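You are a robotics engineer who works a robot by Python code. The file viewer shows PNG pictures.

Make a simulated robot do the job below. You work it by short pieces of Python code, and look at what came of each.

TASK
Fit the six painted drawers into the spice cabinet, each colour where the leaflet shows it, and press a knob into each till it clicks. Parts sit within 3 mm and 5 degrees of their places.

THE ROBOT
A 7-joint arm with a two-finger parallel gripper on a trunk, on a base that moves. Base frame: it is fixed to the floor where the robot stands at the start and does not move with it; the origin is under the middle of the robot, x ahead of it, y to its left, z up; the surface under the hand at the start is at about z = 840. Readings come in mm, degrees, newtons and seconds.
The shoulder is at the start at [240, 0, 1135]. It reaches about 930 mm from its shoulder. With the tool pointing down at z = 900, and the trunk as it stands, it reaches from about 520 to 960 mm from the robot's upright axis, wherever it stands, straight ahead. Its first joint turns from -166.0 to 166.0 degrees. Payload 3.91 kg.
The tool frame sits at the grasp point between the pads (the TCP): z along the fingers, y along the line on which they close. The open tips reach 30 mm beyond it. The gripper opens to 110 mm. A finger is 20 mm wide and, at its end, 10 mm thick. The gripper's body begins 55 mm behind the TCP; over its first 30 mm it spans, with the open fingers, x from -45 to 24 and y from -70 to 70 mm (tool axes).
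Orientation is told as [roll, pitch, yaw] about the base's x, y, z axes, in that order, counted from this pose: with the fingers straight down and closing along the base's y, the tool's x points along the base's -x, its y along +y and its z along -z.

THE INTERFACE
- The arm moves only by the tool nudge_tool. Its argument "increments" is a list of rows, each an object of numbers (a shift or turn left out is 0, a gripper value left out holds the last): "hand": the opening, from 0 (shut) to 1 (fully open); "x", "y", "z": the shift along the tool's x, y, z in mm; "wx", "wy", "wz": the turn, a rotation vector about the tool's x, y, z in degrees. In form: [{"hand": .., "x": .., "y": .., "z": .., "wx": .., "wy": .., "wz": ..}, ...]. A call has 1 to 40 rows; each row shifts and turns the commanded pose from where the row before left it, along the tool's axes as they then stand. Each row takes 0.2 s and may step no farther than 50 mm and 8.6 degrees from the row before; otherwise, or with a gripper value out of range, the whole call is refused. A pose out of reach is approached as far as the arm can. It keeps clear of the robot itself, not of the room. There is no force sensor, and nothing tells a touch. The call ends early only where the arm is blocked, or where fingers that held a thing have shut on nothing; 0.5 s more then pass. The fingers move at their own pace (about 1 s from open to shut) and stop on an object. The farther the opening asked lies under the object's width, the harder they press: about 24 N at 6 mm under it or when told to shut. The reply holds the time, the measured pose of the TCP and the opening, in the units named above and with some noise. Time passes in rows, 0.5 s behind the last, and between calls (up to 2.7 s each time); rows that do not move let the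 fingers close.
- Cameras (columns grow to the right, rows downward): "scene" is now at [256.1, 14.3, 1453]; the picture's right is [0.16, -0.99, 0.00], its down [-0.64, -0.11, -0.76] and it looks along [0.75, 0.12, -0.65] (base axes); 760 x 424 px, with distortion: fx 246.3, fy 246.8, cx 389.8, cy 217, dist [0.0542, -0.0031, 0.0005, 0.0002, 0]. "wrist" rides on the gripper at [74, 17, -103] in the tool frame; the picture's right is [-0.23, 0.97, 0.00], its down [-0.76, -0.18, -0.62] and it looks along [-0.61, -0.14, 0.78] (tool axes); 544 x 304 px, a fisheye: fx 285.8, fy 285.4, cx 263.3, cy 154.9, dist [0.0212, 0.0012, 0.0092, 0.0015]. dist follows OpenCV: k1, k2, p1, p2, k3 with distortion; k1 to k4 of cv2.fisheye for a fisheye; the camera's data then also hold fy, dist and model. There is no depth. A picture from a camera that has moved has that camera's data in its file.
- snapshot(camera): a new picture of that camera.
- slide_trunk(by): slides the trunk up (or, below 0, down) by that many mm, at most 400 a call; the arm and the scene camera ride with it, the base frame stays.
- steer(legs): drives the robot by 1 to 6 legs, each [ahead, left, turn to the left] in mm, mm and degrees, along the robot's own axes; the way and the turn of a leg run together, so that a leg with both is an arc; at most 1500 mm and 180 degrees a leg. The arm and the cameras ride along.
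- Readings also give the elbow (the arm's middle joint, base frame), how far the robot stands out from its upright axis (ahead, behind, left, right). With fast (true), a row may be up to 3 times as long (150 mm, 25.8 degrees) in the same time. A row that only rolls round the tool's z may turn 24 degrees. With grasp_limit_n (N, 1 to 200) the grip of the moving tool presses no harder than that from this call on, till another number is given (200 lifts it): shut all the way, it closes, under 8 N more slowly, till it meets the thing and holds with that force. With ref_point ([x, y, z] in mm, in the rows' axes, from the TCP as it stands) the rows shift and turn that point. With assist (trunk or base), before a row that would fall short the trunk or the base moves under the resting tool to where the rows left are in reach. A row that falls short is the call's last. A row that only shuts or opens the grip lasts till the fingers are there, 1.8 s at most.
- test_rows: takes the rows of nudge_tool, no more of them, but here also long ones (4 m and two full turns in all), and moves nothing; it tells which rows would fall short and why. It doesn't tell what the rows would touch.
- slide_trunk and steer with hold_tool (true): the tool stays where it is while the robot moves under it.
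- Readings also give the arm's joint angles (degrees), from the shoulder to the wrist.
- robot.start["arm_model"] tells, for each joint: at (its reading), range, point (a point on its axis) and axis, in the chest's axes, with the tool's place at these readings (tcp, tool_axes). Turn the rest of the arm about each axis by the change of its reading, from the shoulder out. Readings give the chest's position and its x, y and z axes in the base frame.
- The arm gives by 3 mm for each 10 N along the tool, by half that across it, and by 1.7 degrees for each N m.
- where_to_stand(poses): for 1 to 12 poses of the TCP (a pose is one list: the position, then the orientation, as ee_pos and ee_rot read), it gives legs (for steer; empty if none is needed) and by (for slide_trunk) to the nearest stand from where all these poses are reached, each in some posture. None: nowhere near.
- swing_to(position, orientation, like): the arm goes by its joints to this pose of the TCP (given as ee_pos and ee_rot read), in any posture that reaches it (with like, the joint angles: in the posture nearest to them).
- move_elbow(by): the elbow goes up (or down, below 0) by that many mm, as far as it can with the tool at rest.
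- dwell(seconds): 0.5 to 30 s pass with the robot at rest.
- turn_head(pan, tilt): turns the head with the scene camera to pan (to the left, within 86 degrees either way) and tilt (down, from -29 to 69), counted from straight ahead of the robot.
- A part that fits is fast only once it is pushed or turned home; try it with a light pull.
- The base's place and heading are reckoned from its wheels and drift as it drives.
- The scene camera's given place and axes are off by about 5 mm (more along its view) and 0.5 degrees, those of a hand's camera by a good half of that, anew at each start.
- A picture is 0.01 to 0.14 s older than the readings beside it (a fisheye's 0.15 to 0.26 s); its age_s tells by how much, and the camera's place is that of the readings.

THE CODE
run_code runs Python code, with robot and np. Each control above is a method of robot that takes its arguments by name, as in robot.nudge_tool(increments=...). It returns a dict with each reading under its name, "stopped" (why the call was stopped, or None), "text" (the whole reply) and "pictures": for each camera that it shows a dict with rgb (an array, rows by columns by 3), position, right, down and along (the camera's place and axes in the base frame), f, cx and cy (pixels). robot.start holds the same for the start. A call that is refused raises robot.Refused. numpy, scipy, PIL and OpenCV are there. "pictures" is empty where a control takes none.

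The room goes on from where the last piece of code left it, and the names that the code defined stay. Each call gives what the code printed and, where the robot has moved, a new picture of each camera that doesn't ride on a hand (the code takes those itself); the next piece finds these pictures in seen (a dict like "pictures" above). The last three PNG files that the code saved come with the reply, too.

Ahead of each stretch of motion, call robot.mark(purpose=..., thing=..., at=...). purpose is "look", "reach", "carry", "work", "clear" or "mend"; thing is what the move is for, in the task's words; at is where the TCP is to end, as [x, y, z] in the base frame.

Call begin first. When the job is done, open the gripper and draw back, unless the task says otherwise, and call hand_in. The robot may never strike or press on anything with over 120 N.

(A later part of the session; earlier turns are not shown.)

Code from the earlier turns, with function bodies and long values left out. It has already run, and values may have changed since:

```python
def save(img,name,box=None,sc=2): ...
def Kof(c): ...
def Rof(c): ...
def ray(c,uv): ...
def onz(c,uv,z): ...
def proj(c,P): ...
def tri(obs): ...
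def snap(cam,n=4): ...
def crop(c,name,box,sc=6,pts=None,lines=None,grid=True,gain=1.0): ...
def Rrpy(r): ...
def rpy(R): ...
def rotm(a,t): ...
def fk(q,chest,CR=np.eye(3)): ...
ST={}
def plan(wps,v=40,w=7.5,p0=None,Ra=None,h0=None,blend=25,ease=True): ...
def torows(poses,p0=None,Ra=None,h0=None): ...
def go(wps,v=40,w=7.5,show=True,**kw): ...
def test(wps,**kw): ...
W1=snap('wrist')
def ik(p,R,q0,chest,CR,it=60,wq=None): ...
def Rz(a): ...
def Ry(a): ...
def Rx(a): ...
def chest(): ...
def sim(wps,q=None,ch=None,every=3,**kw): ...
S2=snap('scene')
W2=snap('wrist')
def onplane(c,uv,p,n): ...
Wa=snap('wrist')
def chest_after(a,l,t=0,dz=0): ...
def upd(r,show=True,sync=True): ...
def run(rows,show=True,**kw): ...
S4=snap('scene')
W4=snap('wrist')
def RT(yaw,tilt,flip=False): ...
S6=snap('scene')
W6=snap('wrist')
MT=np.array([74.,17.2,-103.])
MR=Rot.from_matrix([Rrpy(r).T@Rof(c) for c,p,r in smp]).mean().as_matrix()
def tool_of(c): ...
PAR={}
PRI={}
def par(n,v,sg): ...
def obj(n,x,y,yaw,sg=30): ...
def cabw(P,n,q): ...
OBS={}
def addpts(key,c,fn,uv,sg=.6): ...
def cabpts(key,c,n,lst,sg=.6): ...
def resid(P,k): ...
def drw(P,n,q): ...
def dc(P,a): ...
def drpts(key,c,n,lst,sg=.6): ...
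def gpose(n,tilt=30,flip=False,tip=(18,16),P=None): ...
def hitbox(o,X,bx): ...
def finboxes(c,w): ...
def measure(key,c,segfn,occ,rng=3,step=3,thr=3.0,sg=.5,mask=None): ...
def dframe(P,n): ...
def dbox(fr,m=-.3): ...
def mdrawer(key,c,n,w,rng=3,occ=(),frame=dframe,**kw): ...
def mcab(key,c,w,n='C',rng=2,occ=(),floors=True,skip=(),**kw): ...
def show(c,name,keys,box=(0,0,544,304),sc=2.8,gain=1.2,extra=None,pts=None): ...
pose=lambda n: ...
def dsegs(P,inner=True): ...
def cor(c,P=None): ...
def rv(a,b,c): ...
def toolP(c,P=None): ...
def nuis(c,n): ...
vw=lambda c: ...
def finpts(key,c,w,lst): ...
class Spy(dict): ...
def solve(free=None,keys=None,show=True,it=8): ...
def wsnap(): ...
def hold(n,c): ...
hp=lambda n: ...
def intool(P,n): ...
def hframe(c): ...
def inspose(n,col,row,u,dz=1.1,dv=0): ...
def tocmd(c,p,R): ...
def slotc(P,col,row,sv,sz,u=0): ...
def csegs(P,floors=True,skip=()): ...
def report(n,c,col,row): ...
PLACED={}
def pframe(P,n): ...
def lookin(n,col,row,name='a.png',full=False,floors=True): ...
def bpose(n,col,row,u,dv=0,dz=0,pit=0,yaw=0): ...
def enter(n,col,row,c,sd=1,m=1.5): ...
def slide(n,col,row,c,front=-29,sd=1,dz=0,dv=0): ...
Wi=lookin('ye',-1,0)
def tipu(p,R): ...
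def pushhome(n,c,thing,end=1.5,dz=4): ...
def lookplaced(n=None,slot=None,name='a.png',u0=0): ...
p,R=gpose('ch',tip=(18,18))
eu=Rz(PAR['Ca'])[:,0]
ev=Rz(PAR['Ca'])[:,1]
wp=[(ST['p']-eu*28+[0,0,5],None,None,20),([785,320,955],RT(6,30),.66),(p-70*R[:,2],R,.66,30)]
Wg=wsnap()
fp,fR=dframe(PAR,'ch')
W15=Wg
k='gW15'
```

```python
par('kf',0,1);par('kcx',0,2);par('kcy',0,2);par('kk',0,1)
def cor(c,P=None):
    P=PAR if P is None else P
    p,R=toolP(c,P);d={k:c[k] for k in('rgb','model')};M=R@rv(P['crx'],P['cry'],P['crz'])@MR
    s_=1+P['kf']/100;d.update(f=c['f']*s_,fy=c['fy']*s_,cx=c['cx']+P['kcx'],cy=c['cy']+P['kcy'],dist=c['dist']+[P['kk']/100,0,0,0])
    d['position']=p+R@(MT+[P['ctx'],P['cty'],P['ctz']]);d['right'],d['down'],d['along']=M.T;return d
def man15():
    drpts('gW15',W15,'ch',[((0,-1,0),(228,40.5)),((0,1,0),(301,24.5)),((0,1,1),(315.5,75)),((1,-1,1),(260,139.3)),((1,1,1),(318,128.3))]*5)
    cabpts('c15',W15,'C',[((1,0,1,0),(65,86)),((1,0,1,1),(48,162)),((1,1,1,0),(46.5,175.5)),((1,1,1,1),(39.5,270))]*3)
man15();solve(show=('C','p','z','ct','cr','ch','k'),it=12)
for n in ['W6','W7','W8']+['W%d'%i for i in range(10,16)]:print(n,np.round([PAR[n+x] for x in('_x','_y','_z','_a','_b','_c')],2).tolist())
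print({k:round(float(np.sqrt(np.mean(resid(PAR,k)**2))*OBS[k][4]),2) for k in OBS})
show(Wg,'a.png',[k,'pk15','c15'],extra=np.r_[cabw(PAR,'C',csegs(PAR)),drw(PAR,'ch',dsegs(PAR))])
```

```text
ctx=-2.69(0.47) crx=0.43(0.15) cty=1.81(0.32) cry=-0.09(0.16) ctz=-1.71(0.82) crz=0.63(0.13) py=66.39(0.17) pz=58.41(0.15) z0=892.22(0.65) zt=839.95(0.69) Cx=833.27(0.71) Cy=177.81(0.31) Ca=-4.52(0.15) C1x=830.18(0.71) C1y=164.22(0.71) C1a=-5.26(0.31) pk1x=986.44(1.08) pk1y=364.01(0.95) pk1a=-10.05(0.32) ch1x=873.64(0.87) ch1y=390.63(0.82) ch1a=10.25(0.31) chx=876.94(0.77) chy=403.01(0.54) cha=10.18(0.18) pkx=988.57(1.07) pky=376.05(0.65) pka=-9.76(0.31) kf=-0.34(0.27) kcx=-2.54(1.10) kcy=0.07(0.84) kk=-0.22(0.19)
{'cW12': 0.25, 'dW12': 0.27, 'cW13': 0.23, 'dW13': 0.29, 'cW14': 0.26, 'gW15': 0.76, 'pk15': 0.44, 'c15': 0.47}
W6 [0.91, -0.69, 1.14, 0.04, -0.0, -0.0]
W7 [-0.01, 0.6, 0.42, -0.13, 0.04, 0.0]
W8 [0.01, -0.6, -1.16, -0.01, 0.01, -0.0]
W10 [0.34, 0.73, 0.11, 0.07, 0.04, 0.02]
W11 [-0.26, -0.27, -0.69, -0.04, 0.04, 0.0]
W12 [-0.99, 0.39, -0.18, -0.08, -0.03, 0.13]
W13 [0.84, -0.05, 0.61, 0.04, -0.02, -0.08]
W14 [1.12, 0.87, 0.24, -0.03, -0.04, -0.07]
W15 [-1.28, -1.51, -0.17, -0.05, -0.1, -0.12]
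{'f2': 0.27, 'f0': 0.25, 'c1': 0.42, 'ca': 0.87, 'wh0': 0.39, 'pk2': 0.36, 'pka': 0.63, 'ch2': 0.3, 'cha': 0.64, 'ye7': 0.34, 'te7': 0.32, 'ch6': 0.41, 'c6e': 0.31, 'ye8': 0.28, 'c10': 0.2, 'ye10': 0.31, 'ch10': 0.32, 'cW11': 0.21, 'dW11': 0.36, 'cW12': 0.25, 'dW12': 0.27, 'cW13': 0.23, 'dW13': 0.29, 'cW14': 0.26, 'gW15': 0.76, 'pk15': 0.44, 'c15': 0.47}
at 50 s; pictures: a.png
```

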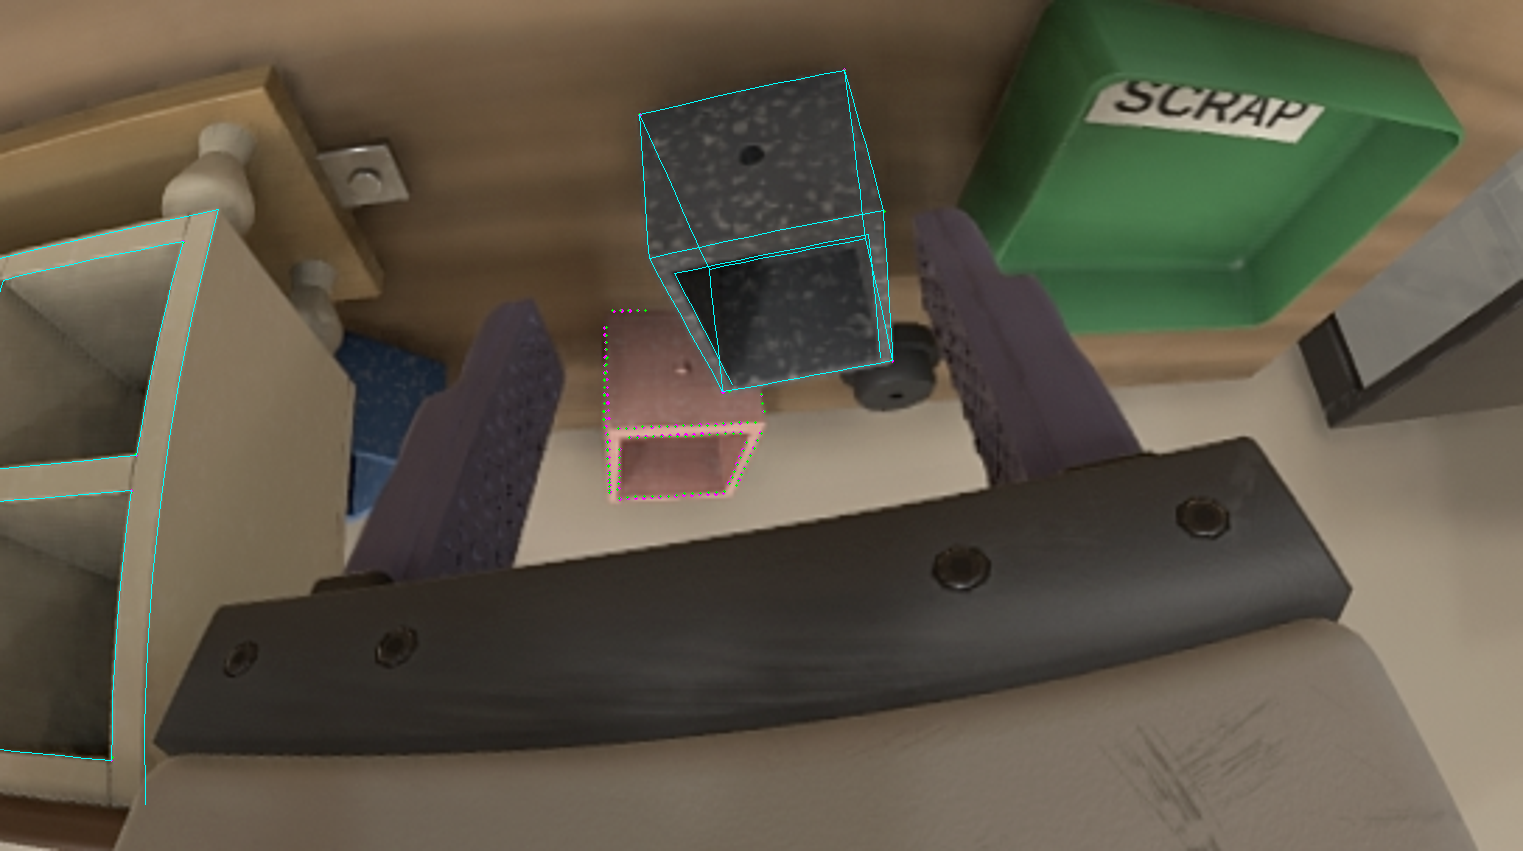

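```python
PRI.update(kf=(0,.3),kcx=(0,.8),kcy=(0,.8),kk=(0,.3))
for i in range(2):
    mdrawer('gW15',Wg,'ch',Wg['w'],1.5);mdrawer('pk15',Wg,'pk',Wg['w'],1.5,[dbox(dframe(PAR,'ch'),2)]);mcab('c15',Wg,Wg['w'],rng=1.5);solve(show=('C','p','z','ct','cr','ch','k','t','Wd','Hd','Ld') if i else False,it=6)
def grasp(n,c,tilt=30,flip=False,tip=(18,16),hand=.66,v=28):
    p,R=tocmd(c,*gpose(n,tilt,flip,tip))
    run(torows(plan([(p,R,hand)],v=v))+[{'hand':0.0}])
    g=wsnap();hold(n,g)
    return g
def fithold(n,g,name='a.png'):
    k='d'+g['_n']
    for rng in(5,3,1.5): mdrawer(k,g,n,g['w']+2.5,rng,frame=hframe(g));solve(hp(n),[k],show=rng<2)
    p,R=hframe(g)(PAR,n);print('bottom z',p[2].round(2));show(g,name,[k],(120,20,420,240),4,extra=dsegs(PAR)@R.T+p,gain=1.5)
Wh=grasp('ch',Wg);fithold('ch',Wh)
```

```text
ctx=-2.79(0.43) crx=0.17(0.11) cty=1.88(0.29) cry=-0.11(0.13) ctz=-1.70(0.78) crz=0.40(0.10) py=66.41(0.17) pz=58.55(0.15) t=7.92(0.12) z0=891.98(0.65) Ld=82.44(0.30) Wd=56.63(0.14) Hd=48.72(0.14) zt=839.78(0.69) Cx=833.52(0.70) Cy=177.85(0.30) Ca=-4.45(0.15) C1x=830.10(0.70) C1y=164.28(0.69) C1a=-5.26(0.31) pk1x=986.06(1.02) pk1y=363.94(0.89) pk1a=-10.04(0.32) ch1x=873.44(0.82) ch1y=390.51(0.80) ch1a=10.27(0.31) chx=876.40(0.77) chy=402.57(0.53) cha=10.23(0.19) tf=8.85(0.11) tw=3.96(0.07) tex=715.91(0.65) tey=606.07(0.84) tea=83.02(0.28) th=7.44(0.11) to=7.87(0.11) tbt=7.35(0.10) pkx=988.40(1.07) pky=376.16(0.63) pka=-9.99(0.31) kf=-0.28(0.20) kcx=-0.68(0.68) kcy=0.17(0.58) kk=-0.19(0.15)
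{'cW12': 0.26, 'dW12': 0.27, 'cW13': 0.23, 'dW13': 0.29, 'cW14': 0.26, 'gW15': 0.46, 'pk15': 0.43, 'c15': 0.42}
None t 52.8 pos [881.0, 406.1, 881.7] rot [0.3, -29.8, 10.3] w 55.9 err [-0.6 -0.4 -0.4] [-0.2  0.   0. ] 
   q [-12.1, 92.1, -102.9, 82.8, 63.2, -73.6, 87.1] elb [741.7, 36.1, 1137.9] chest [291.0, -39.1, 1128.4] base [154.6, -26.8, -4.5]
hchx=26.67(0.15) hchy=-0.12(0.08) hchz=33.27(0.20) hcha=0.05(0.12) hchb=-0.15(0.17) hchc=-0.10(0.13)
{'dW16': 0.37}
bottom z 839.55
at 53 s; pictures: scene, a.png
```

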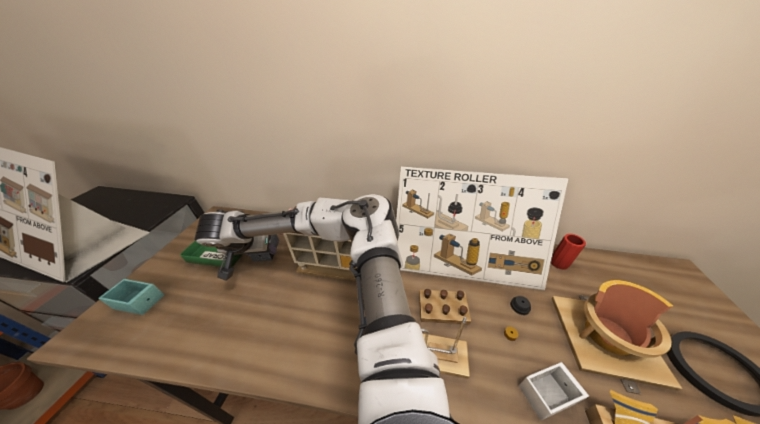

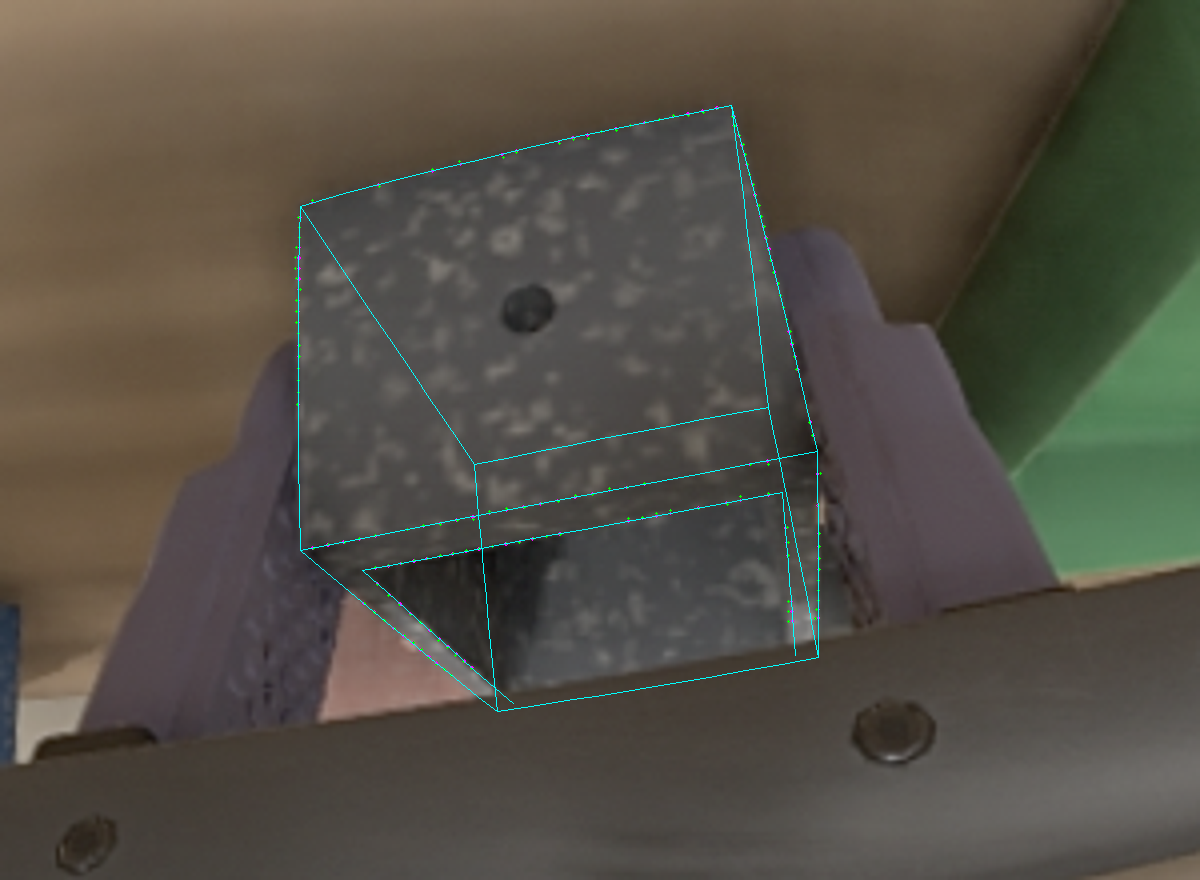

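```python
def endfront(n,gap=5):
    t,M=intool(PAR,n);return -max((M.T@(np.array([sx*PAR['fx'],0,PAR['ftip']])-t))[0] for sx in(1,-1))-gap
def enter(n,col,row,c,sd=1,m=1.5):
    seq=[(-5,m,m,4,3),(-2,m,m,4,3),(0,m,m,4,3),(1.5,m,m,4,3),(2,m/3,m/3,4,3),(2.4,-m/3,-m/3,4,3),(2.8,-m*.9,-m,4,3),(3.5,-m-.3,-m-.5,4,3),(5,-m,-m,4,3),(7.5,-1,-1.2,3.5,2.6)]
    run(torows([(*tocmd(c,*bpose(n,col,row,u,sd*a,b,pi,sd*yw)),ST['hand']) for u,a,b,pi,yw in seq]))
robot.mark(purpose='carry',thing='charcoal drawer',at=inspose('ch',0,0,endfront('ch'))[0].round().tolist())
p,R=bpose('ch',0,0,-9,1.5,1.5,4,3);p0=ST['p']
wp=[(p0+[-15,-5,28],None,None,22),([745,365,935],RT(5,32)),(p-eu*14+ev*40+[0,0,2],R),(p,R,None,22)]
print(test(wp)['text']);go(wp,v=42)
Wi=lookin('ch',0,0)
```

```text
12 rows
every row is in reach
None t 55.7 pos [747.2, 181.6, 931.1] rot [-0.1, -33.5, -1.4] w 55.9 err [-0.7 -0.5 -0.4] [-0.   0.1 -0.1] 
   q [17.8, 101.4, -100.9, 135.6, 59.9, -89.2, 117.9] elb [733.7, -151.1, 1196.6] chest [291.7, -38.1, 1134.4] base [154.6, -26.8, -4.5]
ctx=-2.87(0.40) crx=0.14(0.11) cty=1.64(0.27) cry=-0.12(0.12) ctz=-1.50(0.67) crz=0.35(0.10) py=66.41(0.16) pz=58.53(0.15) z0=891.90(0.56) Cx=833.66(0.62) Cy=177.66(0.28) Ca=-4.41(0.14) C1x=829.94(0.68) C1y=164.63(0.67) C1a=-5.20(0.31) pk1x=985.49(0.98) pk1y=364.36(0.86) pk1a=-9.99(0.32) pkx=988.35(1.01) pky=376.13(0.61) pka=-9.91(0.30) hchx=26.69(0.31) hchy=-0.12(0.12) hchz=33.36(0.58) hcha=0.06(0.11) hchb=-0.05(0.14) hchc=-0.16(0.12)
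{'dW13': 0.29, 'cW14': 0.26, 'gW15': 0.46, 'pk15': 0.43, 'c15': 0.43, 'dW16': 0.37, 'cW17': 0.16, 'dW17': 0.38}
nuis [-0.19, 1.27, -0.27, 0.03, 0.01, 0.07] npts 48
front [-89.52, -1.48, -3.58] back [-7.42, 2.68, 1.9] rot [0.14, -3.81, 2.9] play 1.87 2.4
at 56 s; pictures: scene, a.png
```

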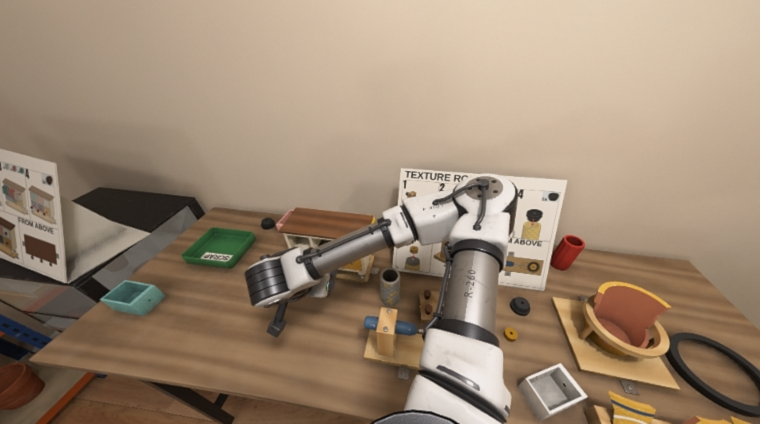

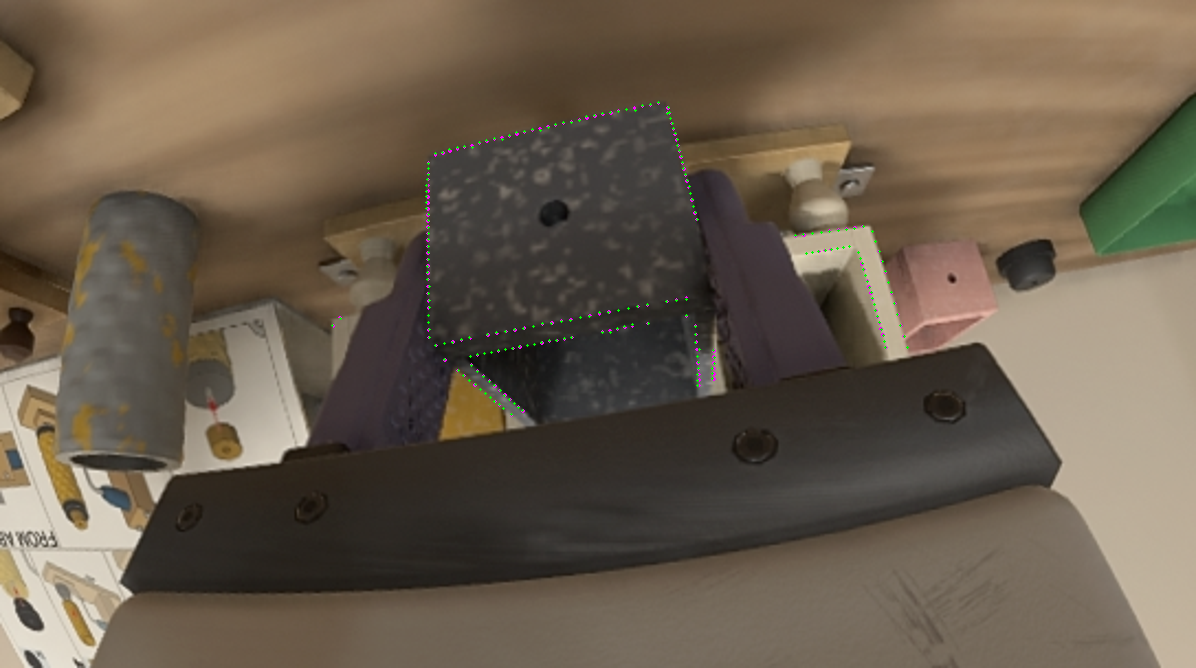

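```python
def backu(n,c):
    p,R=hframe(c)(PAR,n);return (p+R@[PAR['Ld'],0,PAR['Hd']/2]-cabw(PAR,'C',[0,0,0]))@Rz(PAR['Ca'])[:,0]
enter('ch',0,0,Wi)
Wi=lookin('ch',0,0);print(backu('ch',Wi))
if backu('ch',Wi)>5:
    slide('ch',0,0,Wi,front=endfront('ch',6));Wi=lookin('ch',0,0,'b.png')
```

```text
None t 58.0 pos [763.6, 177.6, 930.0] rot [0.1, -33.6, -0.7] w 55.9 err [-0.6 -0.1 -0. ] [ 0.2 -0.3  1. ] 
   q [19.7, 101.2, -101.0, 134.3, 59.0, -87.3, 114.8] elb [728.8, -160.3, 1198.4] chest [291.6, -37.8, 1134.4] base [154.6, -26.8, -4.5]
ctx=-2.88(0.40) crx=0.15(0.11) cty=1.68(0.26) cry=-0.12(0.12) ctz=-1.57(0.67) crz=0.34(0.10) py=66.33(0.16) pz=58.54(0.15) z0=891.87(0.55) Cx=833.86(0.61) Cy=177.74(0.27) Ca=-4.36(0.13) C1x=830.00(0.68) C1y=164.68(0.67) C1a=-5.20(0.31) pk1x=985.61(0.97) pk1y=364.41(0.85) pk1a=-9.97(0.31) pkx=988.52(1.01) pky=376.11(0.60) pka=-9.92(0.30) hchx=26.68(0.30) hchy=-0.09(0.11) hchz=33.36(0.58) hcha=0.05(0.10) hchb=-0.11(0.13) hchc=-0.17(0.11)
{'gW15': 0.46, 'pk15': 0.43, 'c15': 0.43, 'dW16': 0.37, 'cW17': 0.19, 'dW17': 0.38, 'cW18': 0.16, 'dW18': 0.33}
nuis [-0.78, 0.01, 0.24, -0.04, -0.01, -0.0] npts 60
front [-75.18, -4.53, -4.2] back [6.86, 0.47, 1.49] rot [0.25, -3.96, 3.49] play 1.78 2.39
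5.183076250631154
None t 59.7 pos [806.5, 178.9, 934.6] rot [0.0, -29.4, -4.5] w 55.9 err [-0.6  0.  -0.5] [ 0.3 -0.1  0.6] 
   q [20.4, 100.4, -98.9, 125.4, 64.9, -85.1, 108.4] elb [725.9, -163.9, 1194.6] chest [291.7, -37.9, 1134.1] base [154.6, -26.8, -4.5]
ctx=-2.80(0.40) crx=0.16(0.11) cty=1.72(0.26) cry=-0.13(0.12) ctz=-1.65(0.67) crz=0.35(0.10) py=66.34(0.16) pz=58.55(0.15) z0=891.90(0.55) Cx=834.13(0.59) Cy=177.64(0.26) Ca=-4.36(0.12) C1x=830.01(0.68) C1y=164.62(0.67) C1a=-5.21(0.31) pk1x=985.63(0.97) pk1y=364.39(0.85) pk1a=-9.98(0.31) pkx=988.93(1.00) pky=376.01(0.59) pka=-9.93(0.30) hchx=26.71(0.30) hchy=-0.08(0.11) hchz=33.36(0.58) hcha=0.04(0.09) hchb=-0.12(0.12) hchc=-0.18(0.11)
{'c15': 0.42, 'dW16': 0.38, 'cW17': 0.21, 'dW17': 0.38, 'cW18': 0.16, 'dW18': 0.32, 'cW19': 0.37, 'dW19': 0.31}
nuis [-1.45, 0.85, -0.44, 0.01, 0.01, 0.03] npts 138
front [-35.57, 0.04, 1.16] back [46.84, -0.43, 0.82] rot [0.02, 0.24, -0.33] play 1.76 2.36
at 60 s; pictures: scene, a.png, b.png
```

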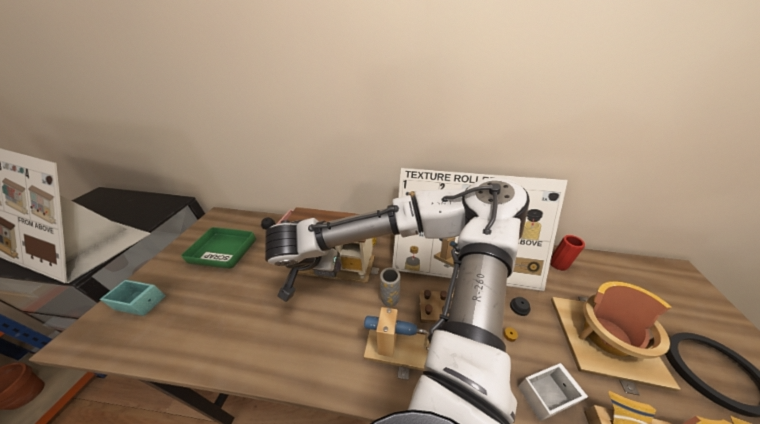

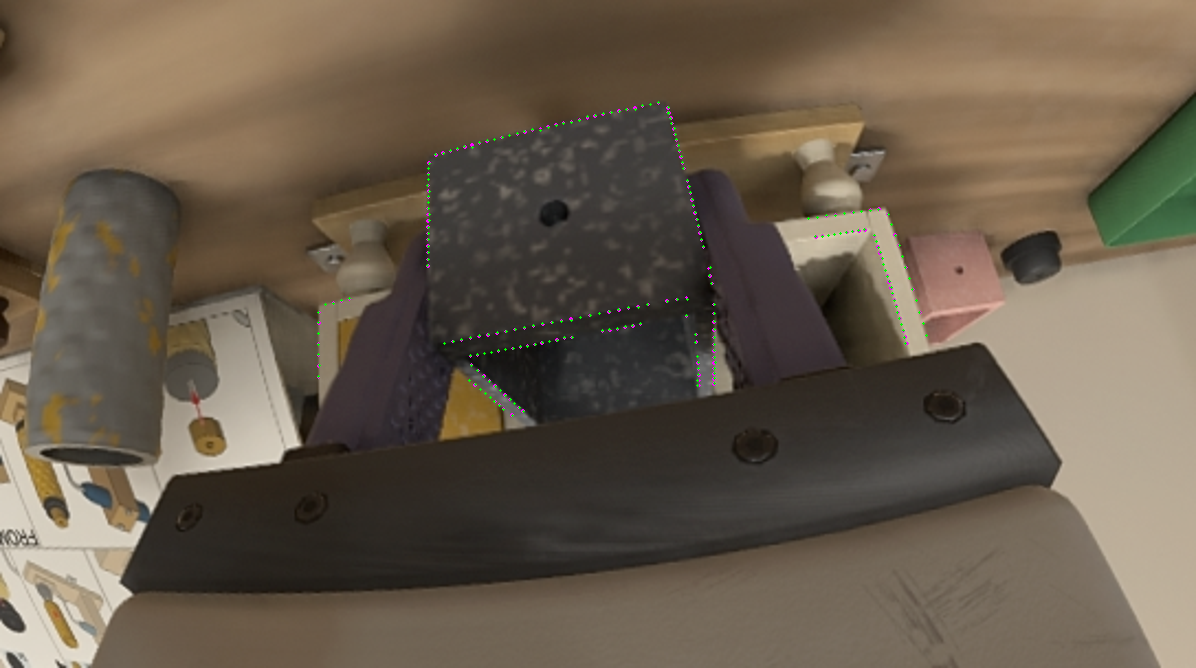

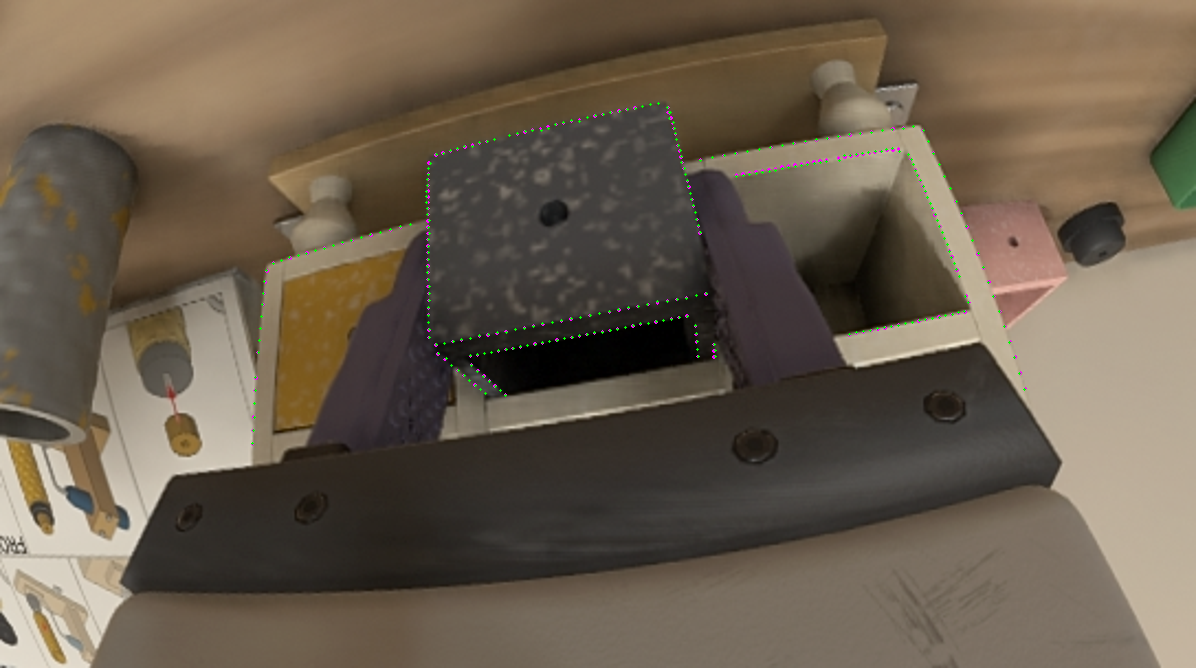

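```python
pushhome('ch',Wi,'charcoal drawer')
Wp=lookplaced('ch',(0,0))
Cm=Rz(PAR['Ca']);Co=cabw(PAR,'C',[0,0,0])*[1,1,0];toC=lambda X:(np.array(X)-Co)@Cm;frC=lambda X:np.array(X,float)@Cm.T+Co
toC1=lambda X:(np.array(X)-[PAR['C1x'],PAR['C1y'],0])@Rz(PAR['C1a'])
print('blue W15 bottom',toC(onz(cor(W15),[(123,118),(158.5,130)],840)),'top',toC(onz(cor(W15),[(126,161.5),(127,185)],888.5)))
print('blue W2',toC1(onz(cor(W2),[(11.5,134),(13,121),(0,131.5)],888.5)))
print('table far edge',toC(onz(cor(W15),[(190,154),(213,152.5),(280,147),(335,142.5),(400,136),(445,134)],840)))
a=onz(S4,[(528.5,232.8),(548.5,236),(555,255.5),(533,253)],888.5).mean(0);off=drw(PAR,'pk',[41,0,48.7])-a;print(off)
print('blue S4',toC(onz(S4,[(578,251),(593.5,239.8),(613,250.5)],888.5)+off))
print('top',toC1(tri([(cor(W2),(116.5,95.5)),(cor(Wa),(73.5,149.5))])[0]),toC1(tri([(cor(W2),(32,147.5)),(cor(W1),(534.5,144))])[0]))
S7=snap('scene');crop(S6,'b.png',(330,180,430,300),9,gain=1.3);crop(S7,'c.png',(230,150,430,310),7,gain=1.3)
```

```text
None t 64.0 pos [808.5, 178.9, 938.1] rot [-0.6, -28.4, -4.5] w 33.3 err [-6.   0.6 -1. ] [-0.2  1.   0.3] 
   q [20.4, 100.6, -98.5, 124.4, 66.5, -85.1, 107.1] elb [725.9, -164.6, 1194.3] chest [290.5, -37.3, 1134.7] base [154.4, -26.8, -4.5]
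nuis [1.42, -0.22, 1.13, -0.03, -0.08, 0.07] tip u -1.4
blue W15 bottom [[131.5  78.3 840. ]
 [167.3 109.8 840. ]] top [[139.2  83.5 888.5]
 [219.3  51.5 888.5]]
blue W2 [[163.8 115.8 888.5]
 [150.8 102.2 888.5]
 [176.2 103.9 888.5]]
table far edge [[247.3 133.7 840. ]
 [248.8 166.8 840. ]
 [248.4 263.2 840. ]
 [247.5 346.8 840. ]
 [240.6 458.2 840. ]
 [245.1 559.7 840. ]]
[ 3.  28.8 -0.2]
blue S4 [[166.3 110.2 888.3]
 [222.8  46.  888.3]
 [184.2  12.5 888.3]]
top [  -4.2  111.1 1016.7] [  91.8  112.9 1016.4]
at 64 s; pictures: scene, a.png, b.png, c.png
```

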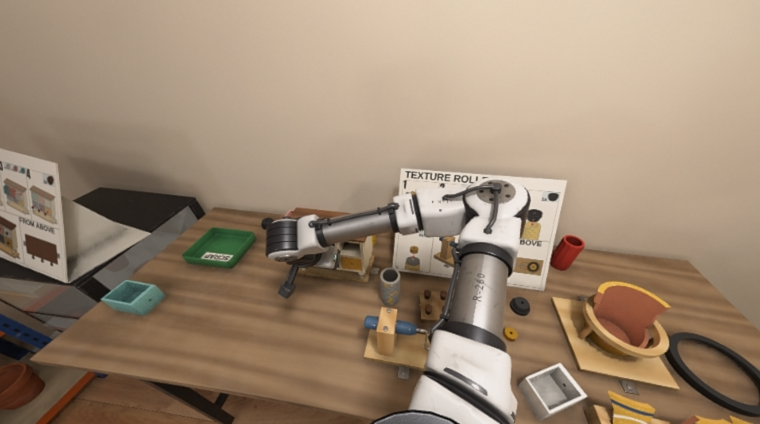

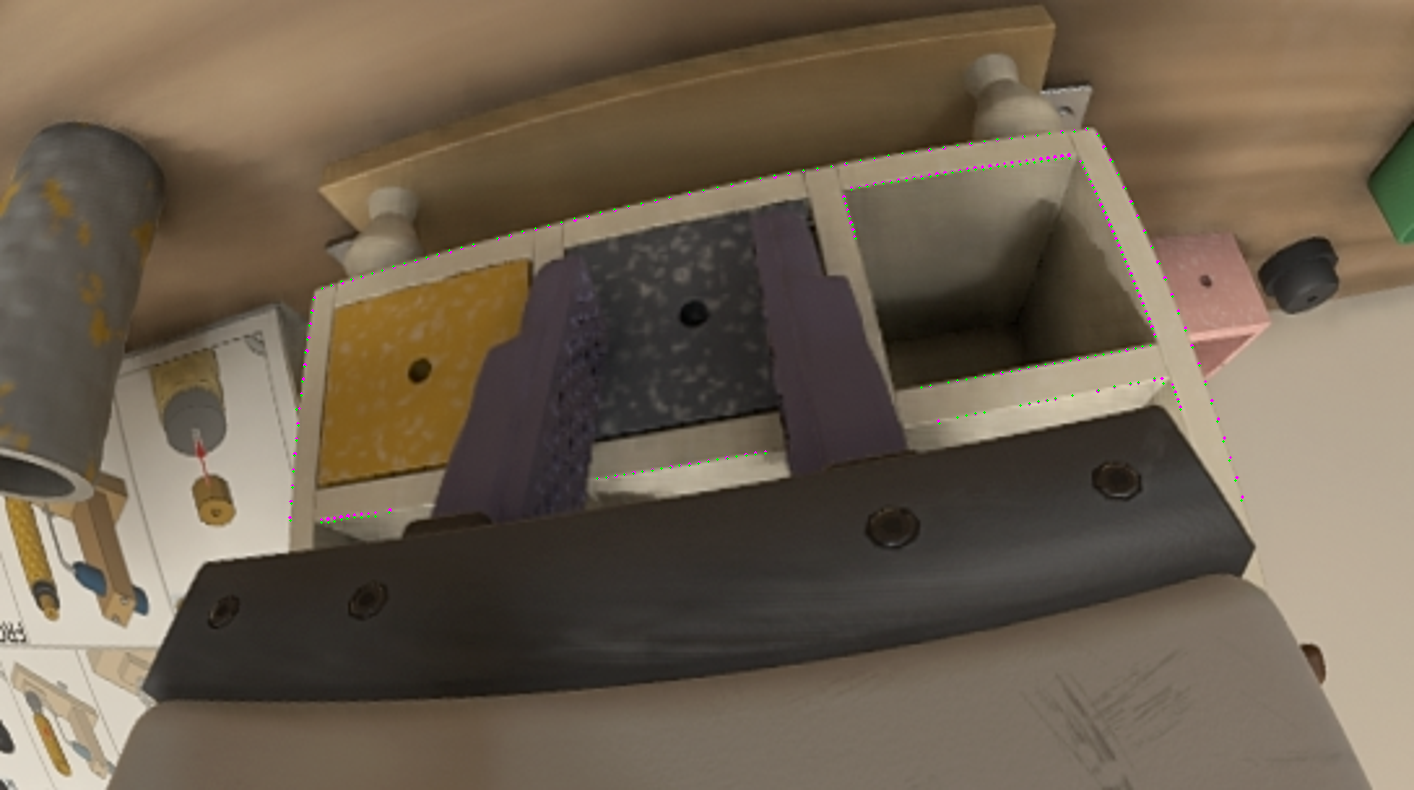

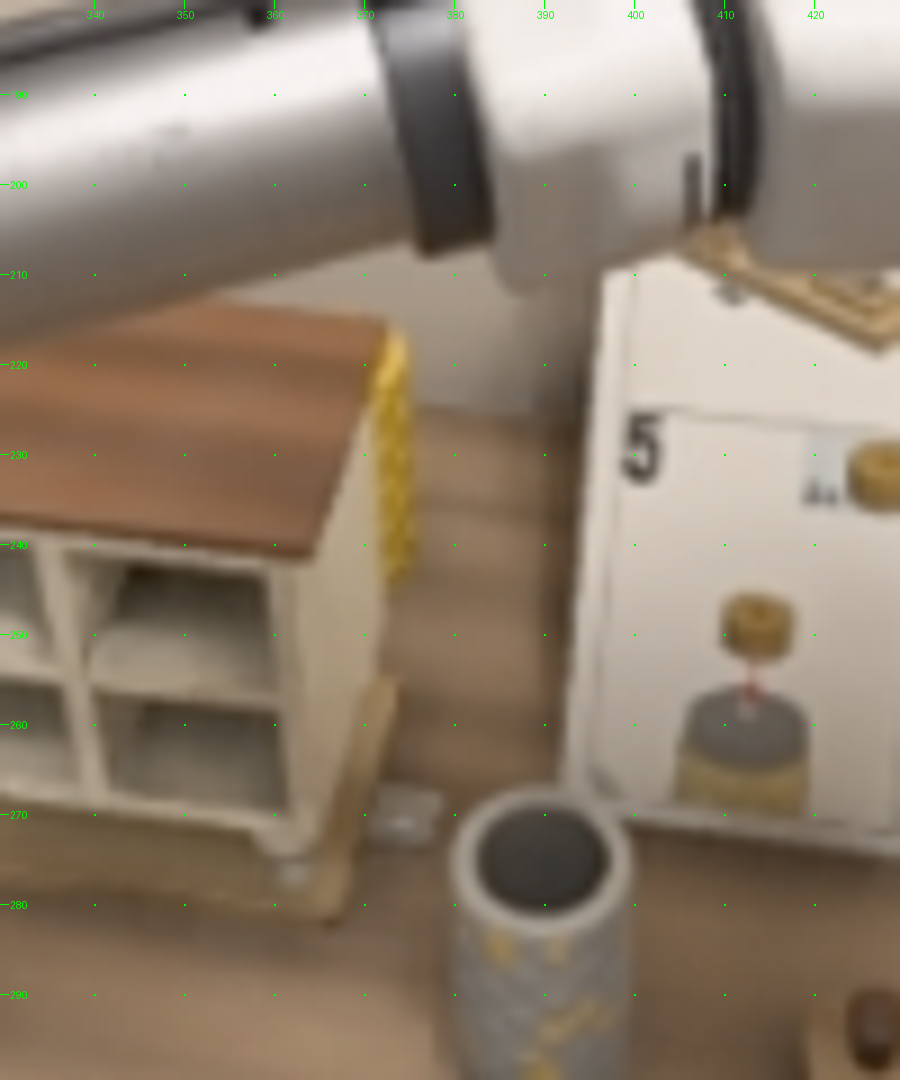

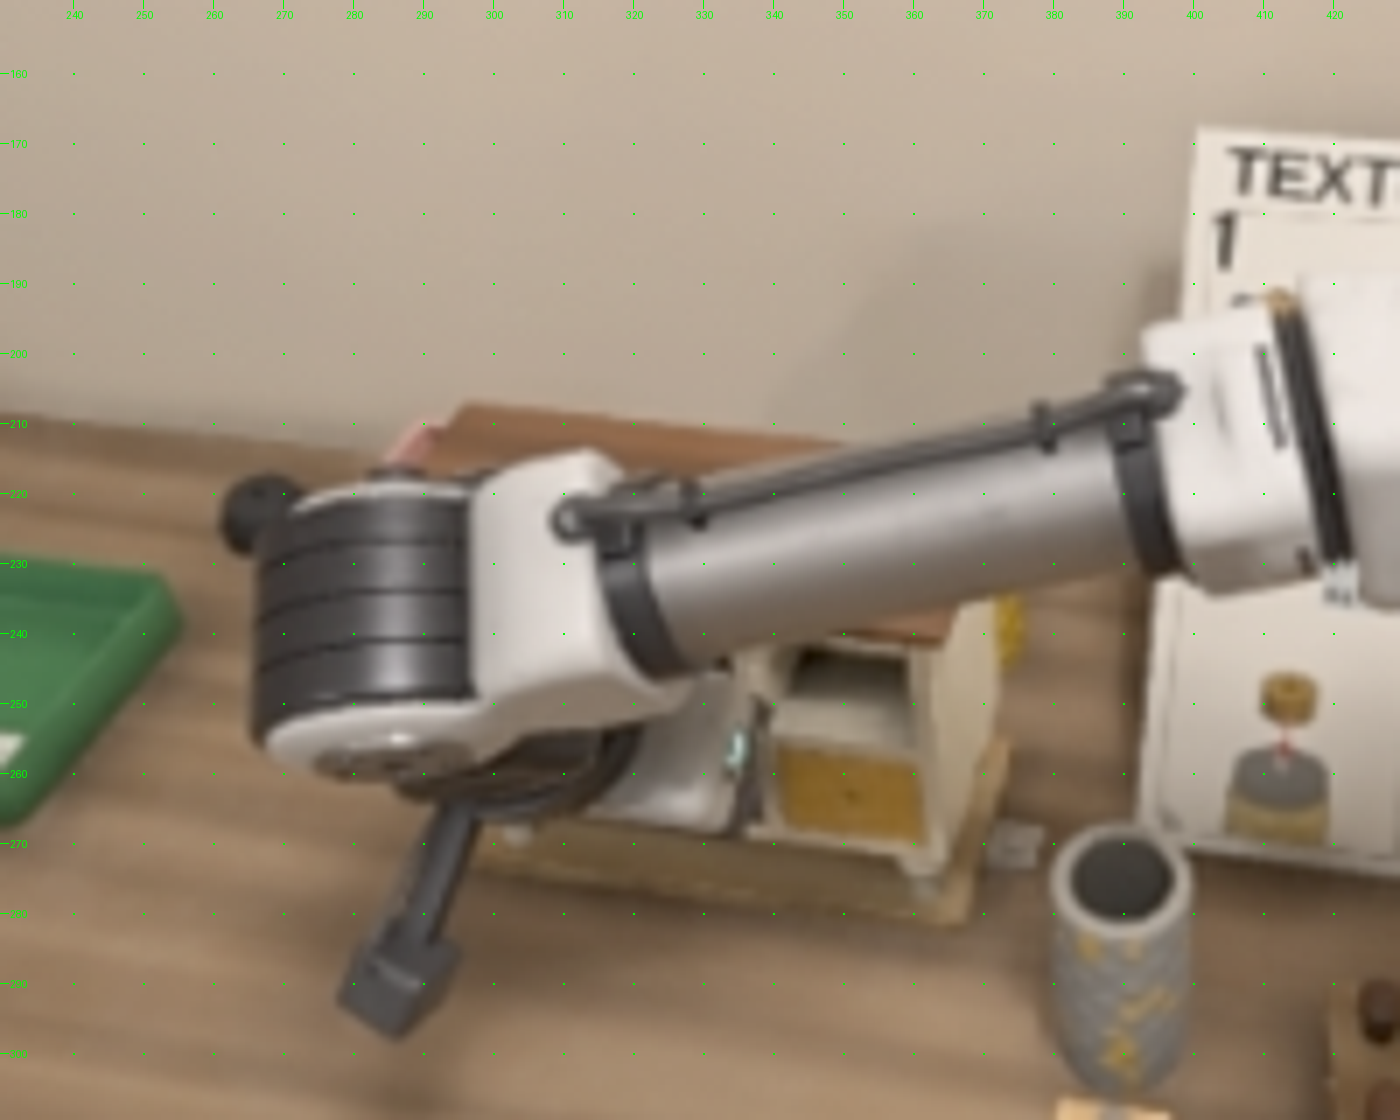

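```python
f=frC([200.5,33,0]);obj('bl',f[0],f[1],133+PAR['Ca'])
p,R=gpose('bl',0,False,(45,20));print(p,toC(p))
wp=[(ST['p']-eu*35+[0,0,15],None,None,22),([775,205,1050],RT(35,20),.66),([880,222,1085],RT(90,6)),(p*[1,1,0]+[-8,0,1068],R),(p*[1,1,0]+[0,0,990],R,None,30)]
sim(wp,v=42,w=8,every=4);print(test(wp,v=42,w=8)['text'])
def boxsegs(lo,hi):
    S=[]
    for a in range(3):
        b,c=[i for i in range(3) if i!=a]
        for vb in(lo[b],hi[b]):
            for vc in(lo[c],hi[c]):
                q=np.zeros((2,3));q[:,b]=vb;q[:,c]=vc;q[:,a]=lo[a],hi[a];S.append(q)
    return np.array(S)
for nm,Sx,Wx,box in[('a.png',S2,W2,(310,90,430,220)),('b.png',S4,W4,(285,100,375,190)),('c.png',S6,W6,(230,215,350,305))]:
    tp,tR=tool_of(Wx);crop(Sx,nm,box,8,lines=boxsegs((-45,-70,-85),(24,70,-55))@tR.T+tp,gain=1.5,grid=False)
```

```text
[1008.5  230.5  889.6] [169.8  65.9 889.6]
0 [806.3 178.9 942.6] q [ 20.6 100.6 -97.9 125.3  65.9 -86.1 108.1] err 0.0 0.0 elbow [ 726.1 -164.5 1196.5] wrist [ 706.3  188.8 1121.3]
4 [ 777.3  193.1 1002.4] q [ 24.7 102.1 -86.7 128.1  76.9 -83.7  85.8] err 0.0 0.0 elbow [ 714.  -186.6 1212.7] wrist [ 694.   173.8 1188.8]
8 [ 795.6  208.3 1056.9] q [ 25.1 100.2 -77.8 117.4  92.  -84.1  43.7] err 0.0 0.0 elbow [ 714.  -189.9 1206.2] wrist [ 750.3  167.1 1252.5]
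12 [ 854.1  217.8 1076.4] q [ 18.   99.8 -77.6  97.5 100.2 -91.5   0.4] err 0.0 0.0 elbow [ 729.7 -149.2 1203.8] wrist [ 841.9  186.4 1278.6]
16 [ 934.   225.8 1077.4] q [  7.2 101.1 -82.   72.7 100.5 -98.1 -44.5] err 0.0 0.0 elbow [ 742.1  -82.8 1209.5] wrist [ 935.8  213.9 1282. ]
20 [1004.3  230.5 1030.9] q [ -3.   98.7 -88.5  50.8  95.9 -96.7 -78.9] err 0.0 0.0 elbow [ 746.7  -19.4 1190.6] wrist [1004.3  230.5 1235.9]
22 [1008.5  230.5  990. ] q [ -2.8  95.7 -90.3  51.3  94.7 -93.4 -79. ] err 0.0 0.0 elbow [ 749.3  -20.7 1170.9] wrist [1008.5  230.5 1195. ]
23 rows
every row is in reach
at 64 s; pictures: scene, a.png, b.png, c.png
```

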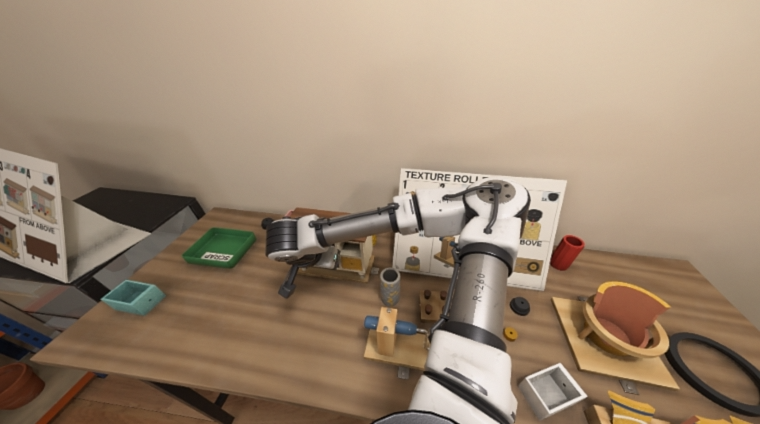

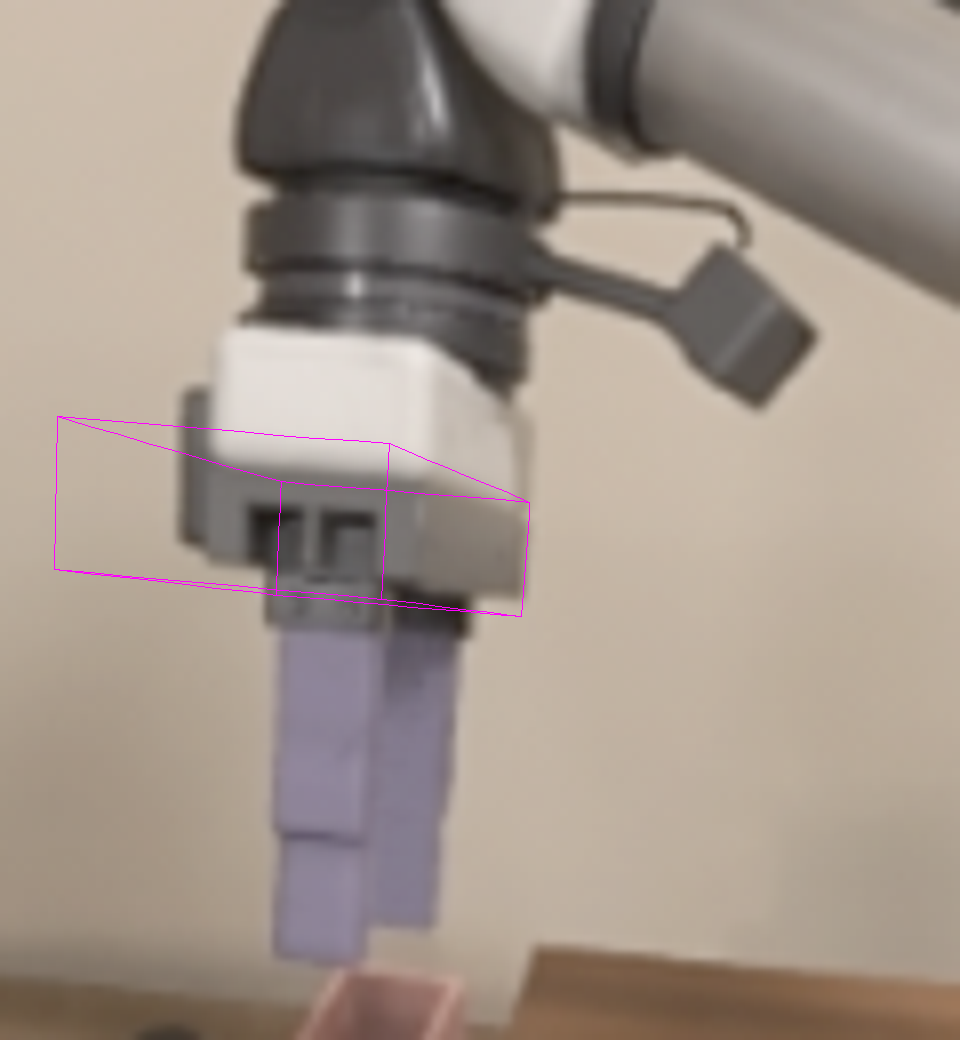

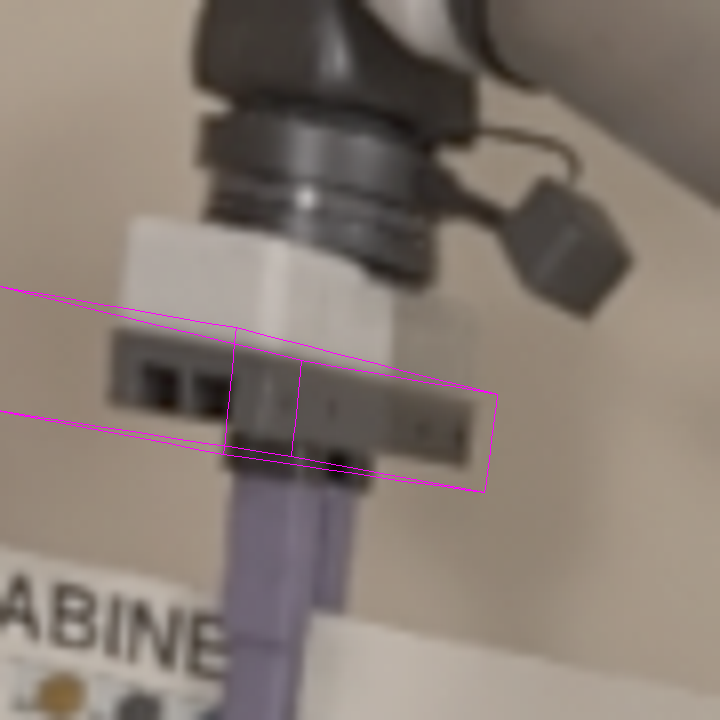

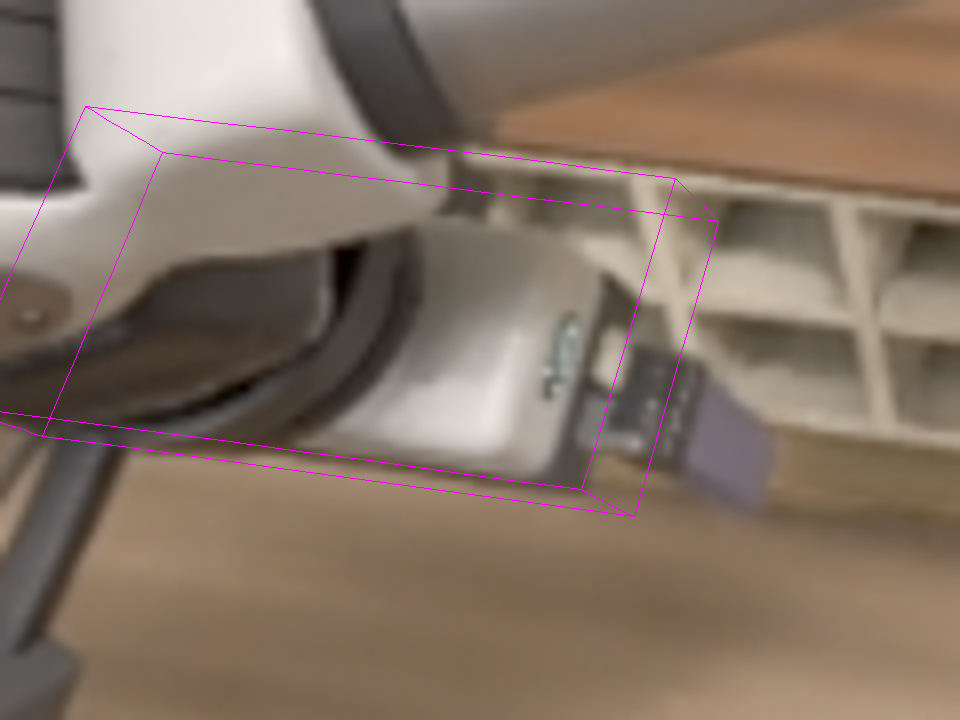

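```python
robot.mark(purpose='reach',thing='blue drawer',at=p.round().tolist())
go(wp,v=42,w=8)
Wg=wsnap();W21=Wg
crop(Wg,'b.png',(0,0,544,304),2.8,gain=1.5);show(Wg,'a.png',[],extra=np.r_[drw(PAR,'bl',dsegs(PAR)),drw(PAR,'pk',dsegs(PAR)),frC(boxsegs((-4,-111,1011),(92,111,1016.5)))],gain=1.5,sc=2.2)
```

```text
None t 69.1 pos [1008.0, 230.0, 988.2] rot [0.0, -0.2, 128.7] w 72.9 err [-0.5 -0.5 -1.8] [0.2 0.1 0.1] 
   q [-3.0, 94.1, -86.9, 51.3, 91.4, -94.9, -78.7] elb [748.5, -20.6, 1163.1] chest [291.3, -39.1, 1134.0] base [154.6, -26.8, -4.5]
at 69 s; pictures: scene, b.png, a.png
```

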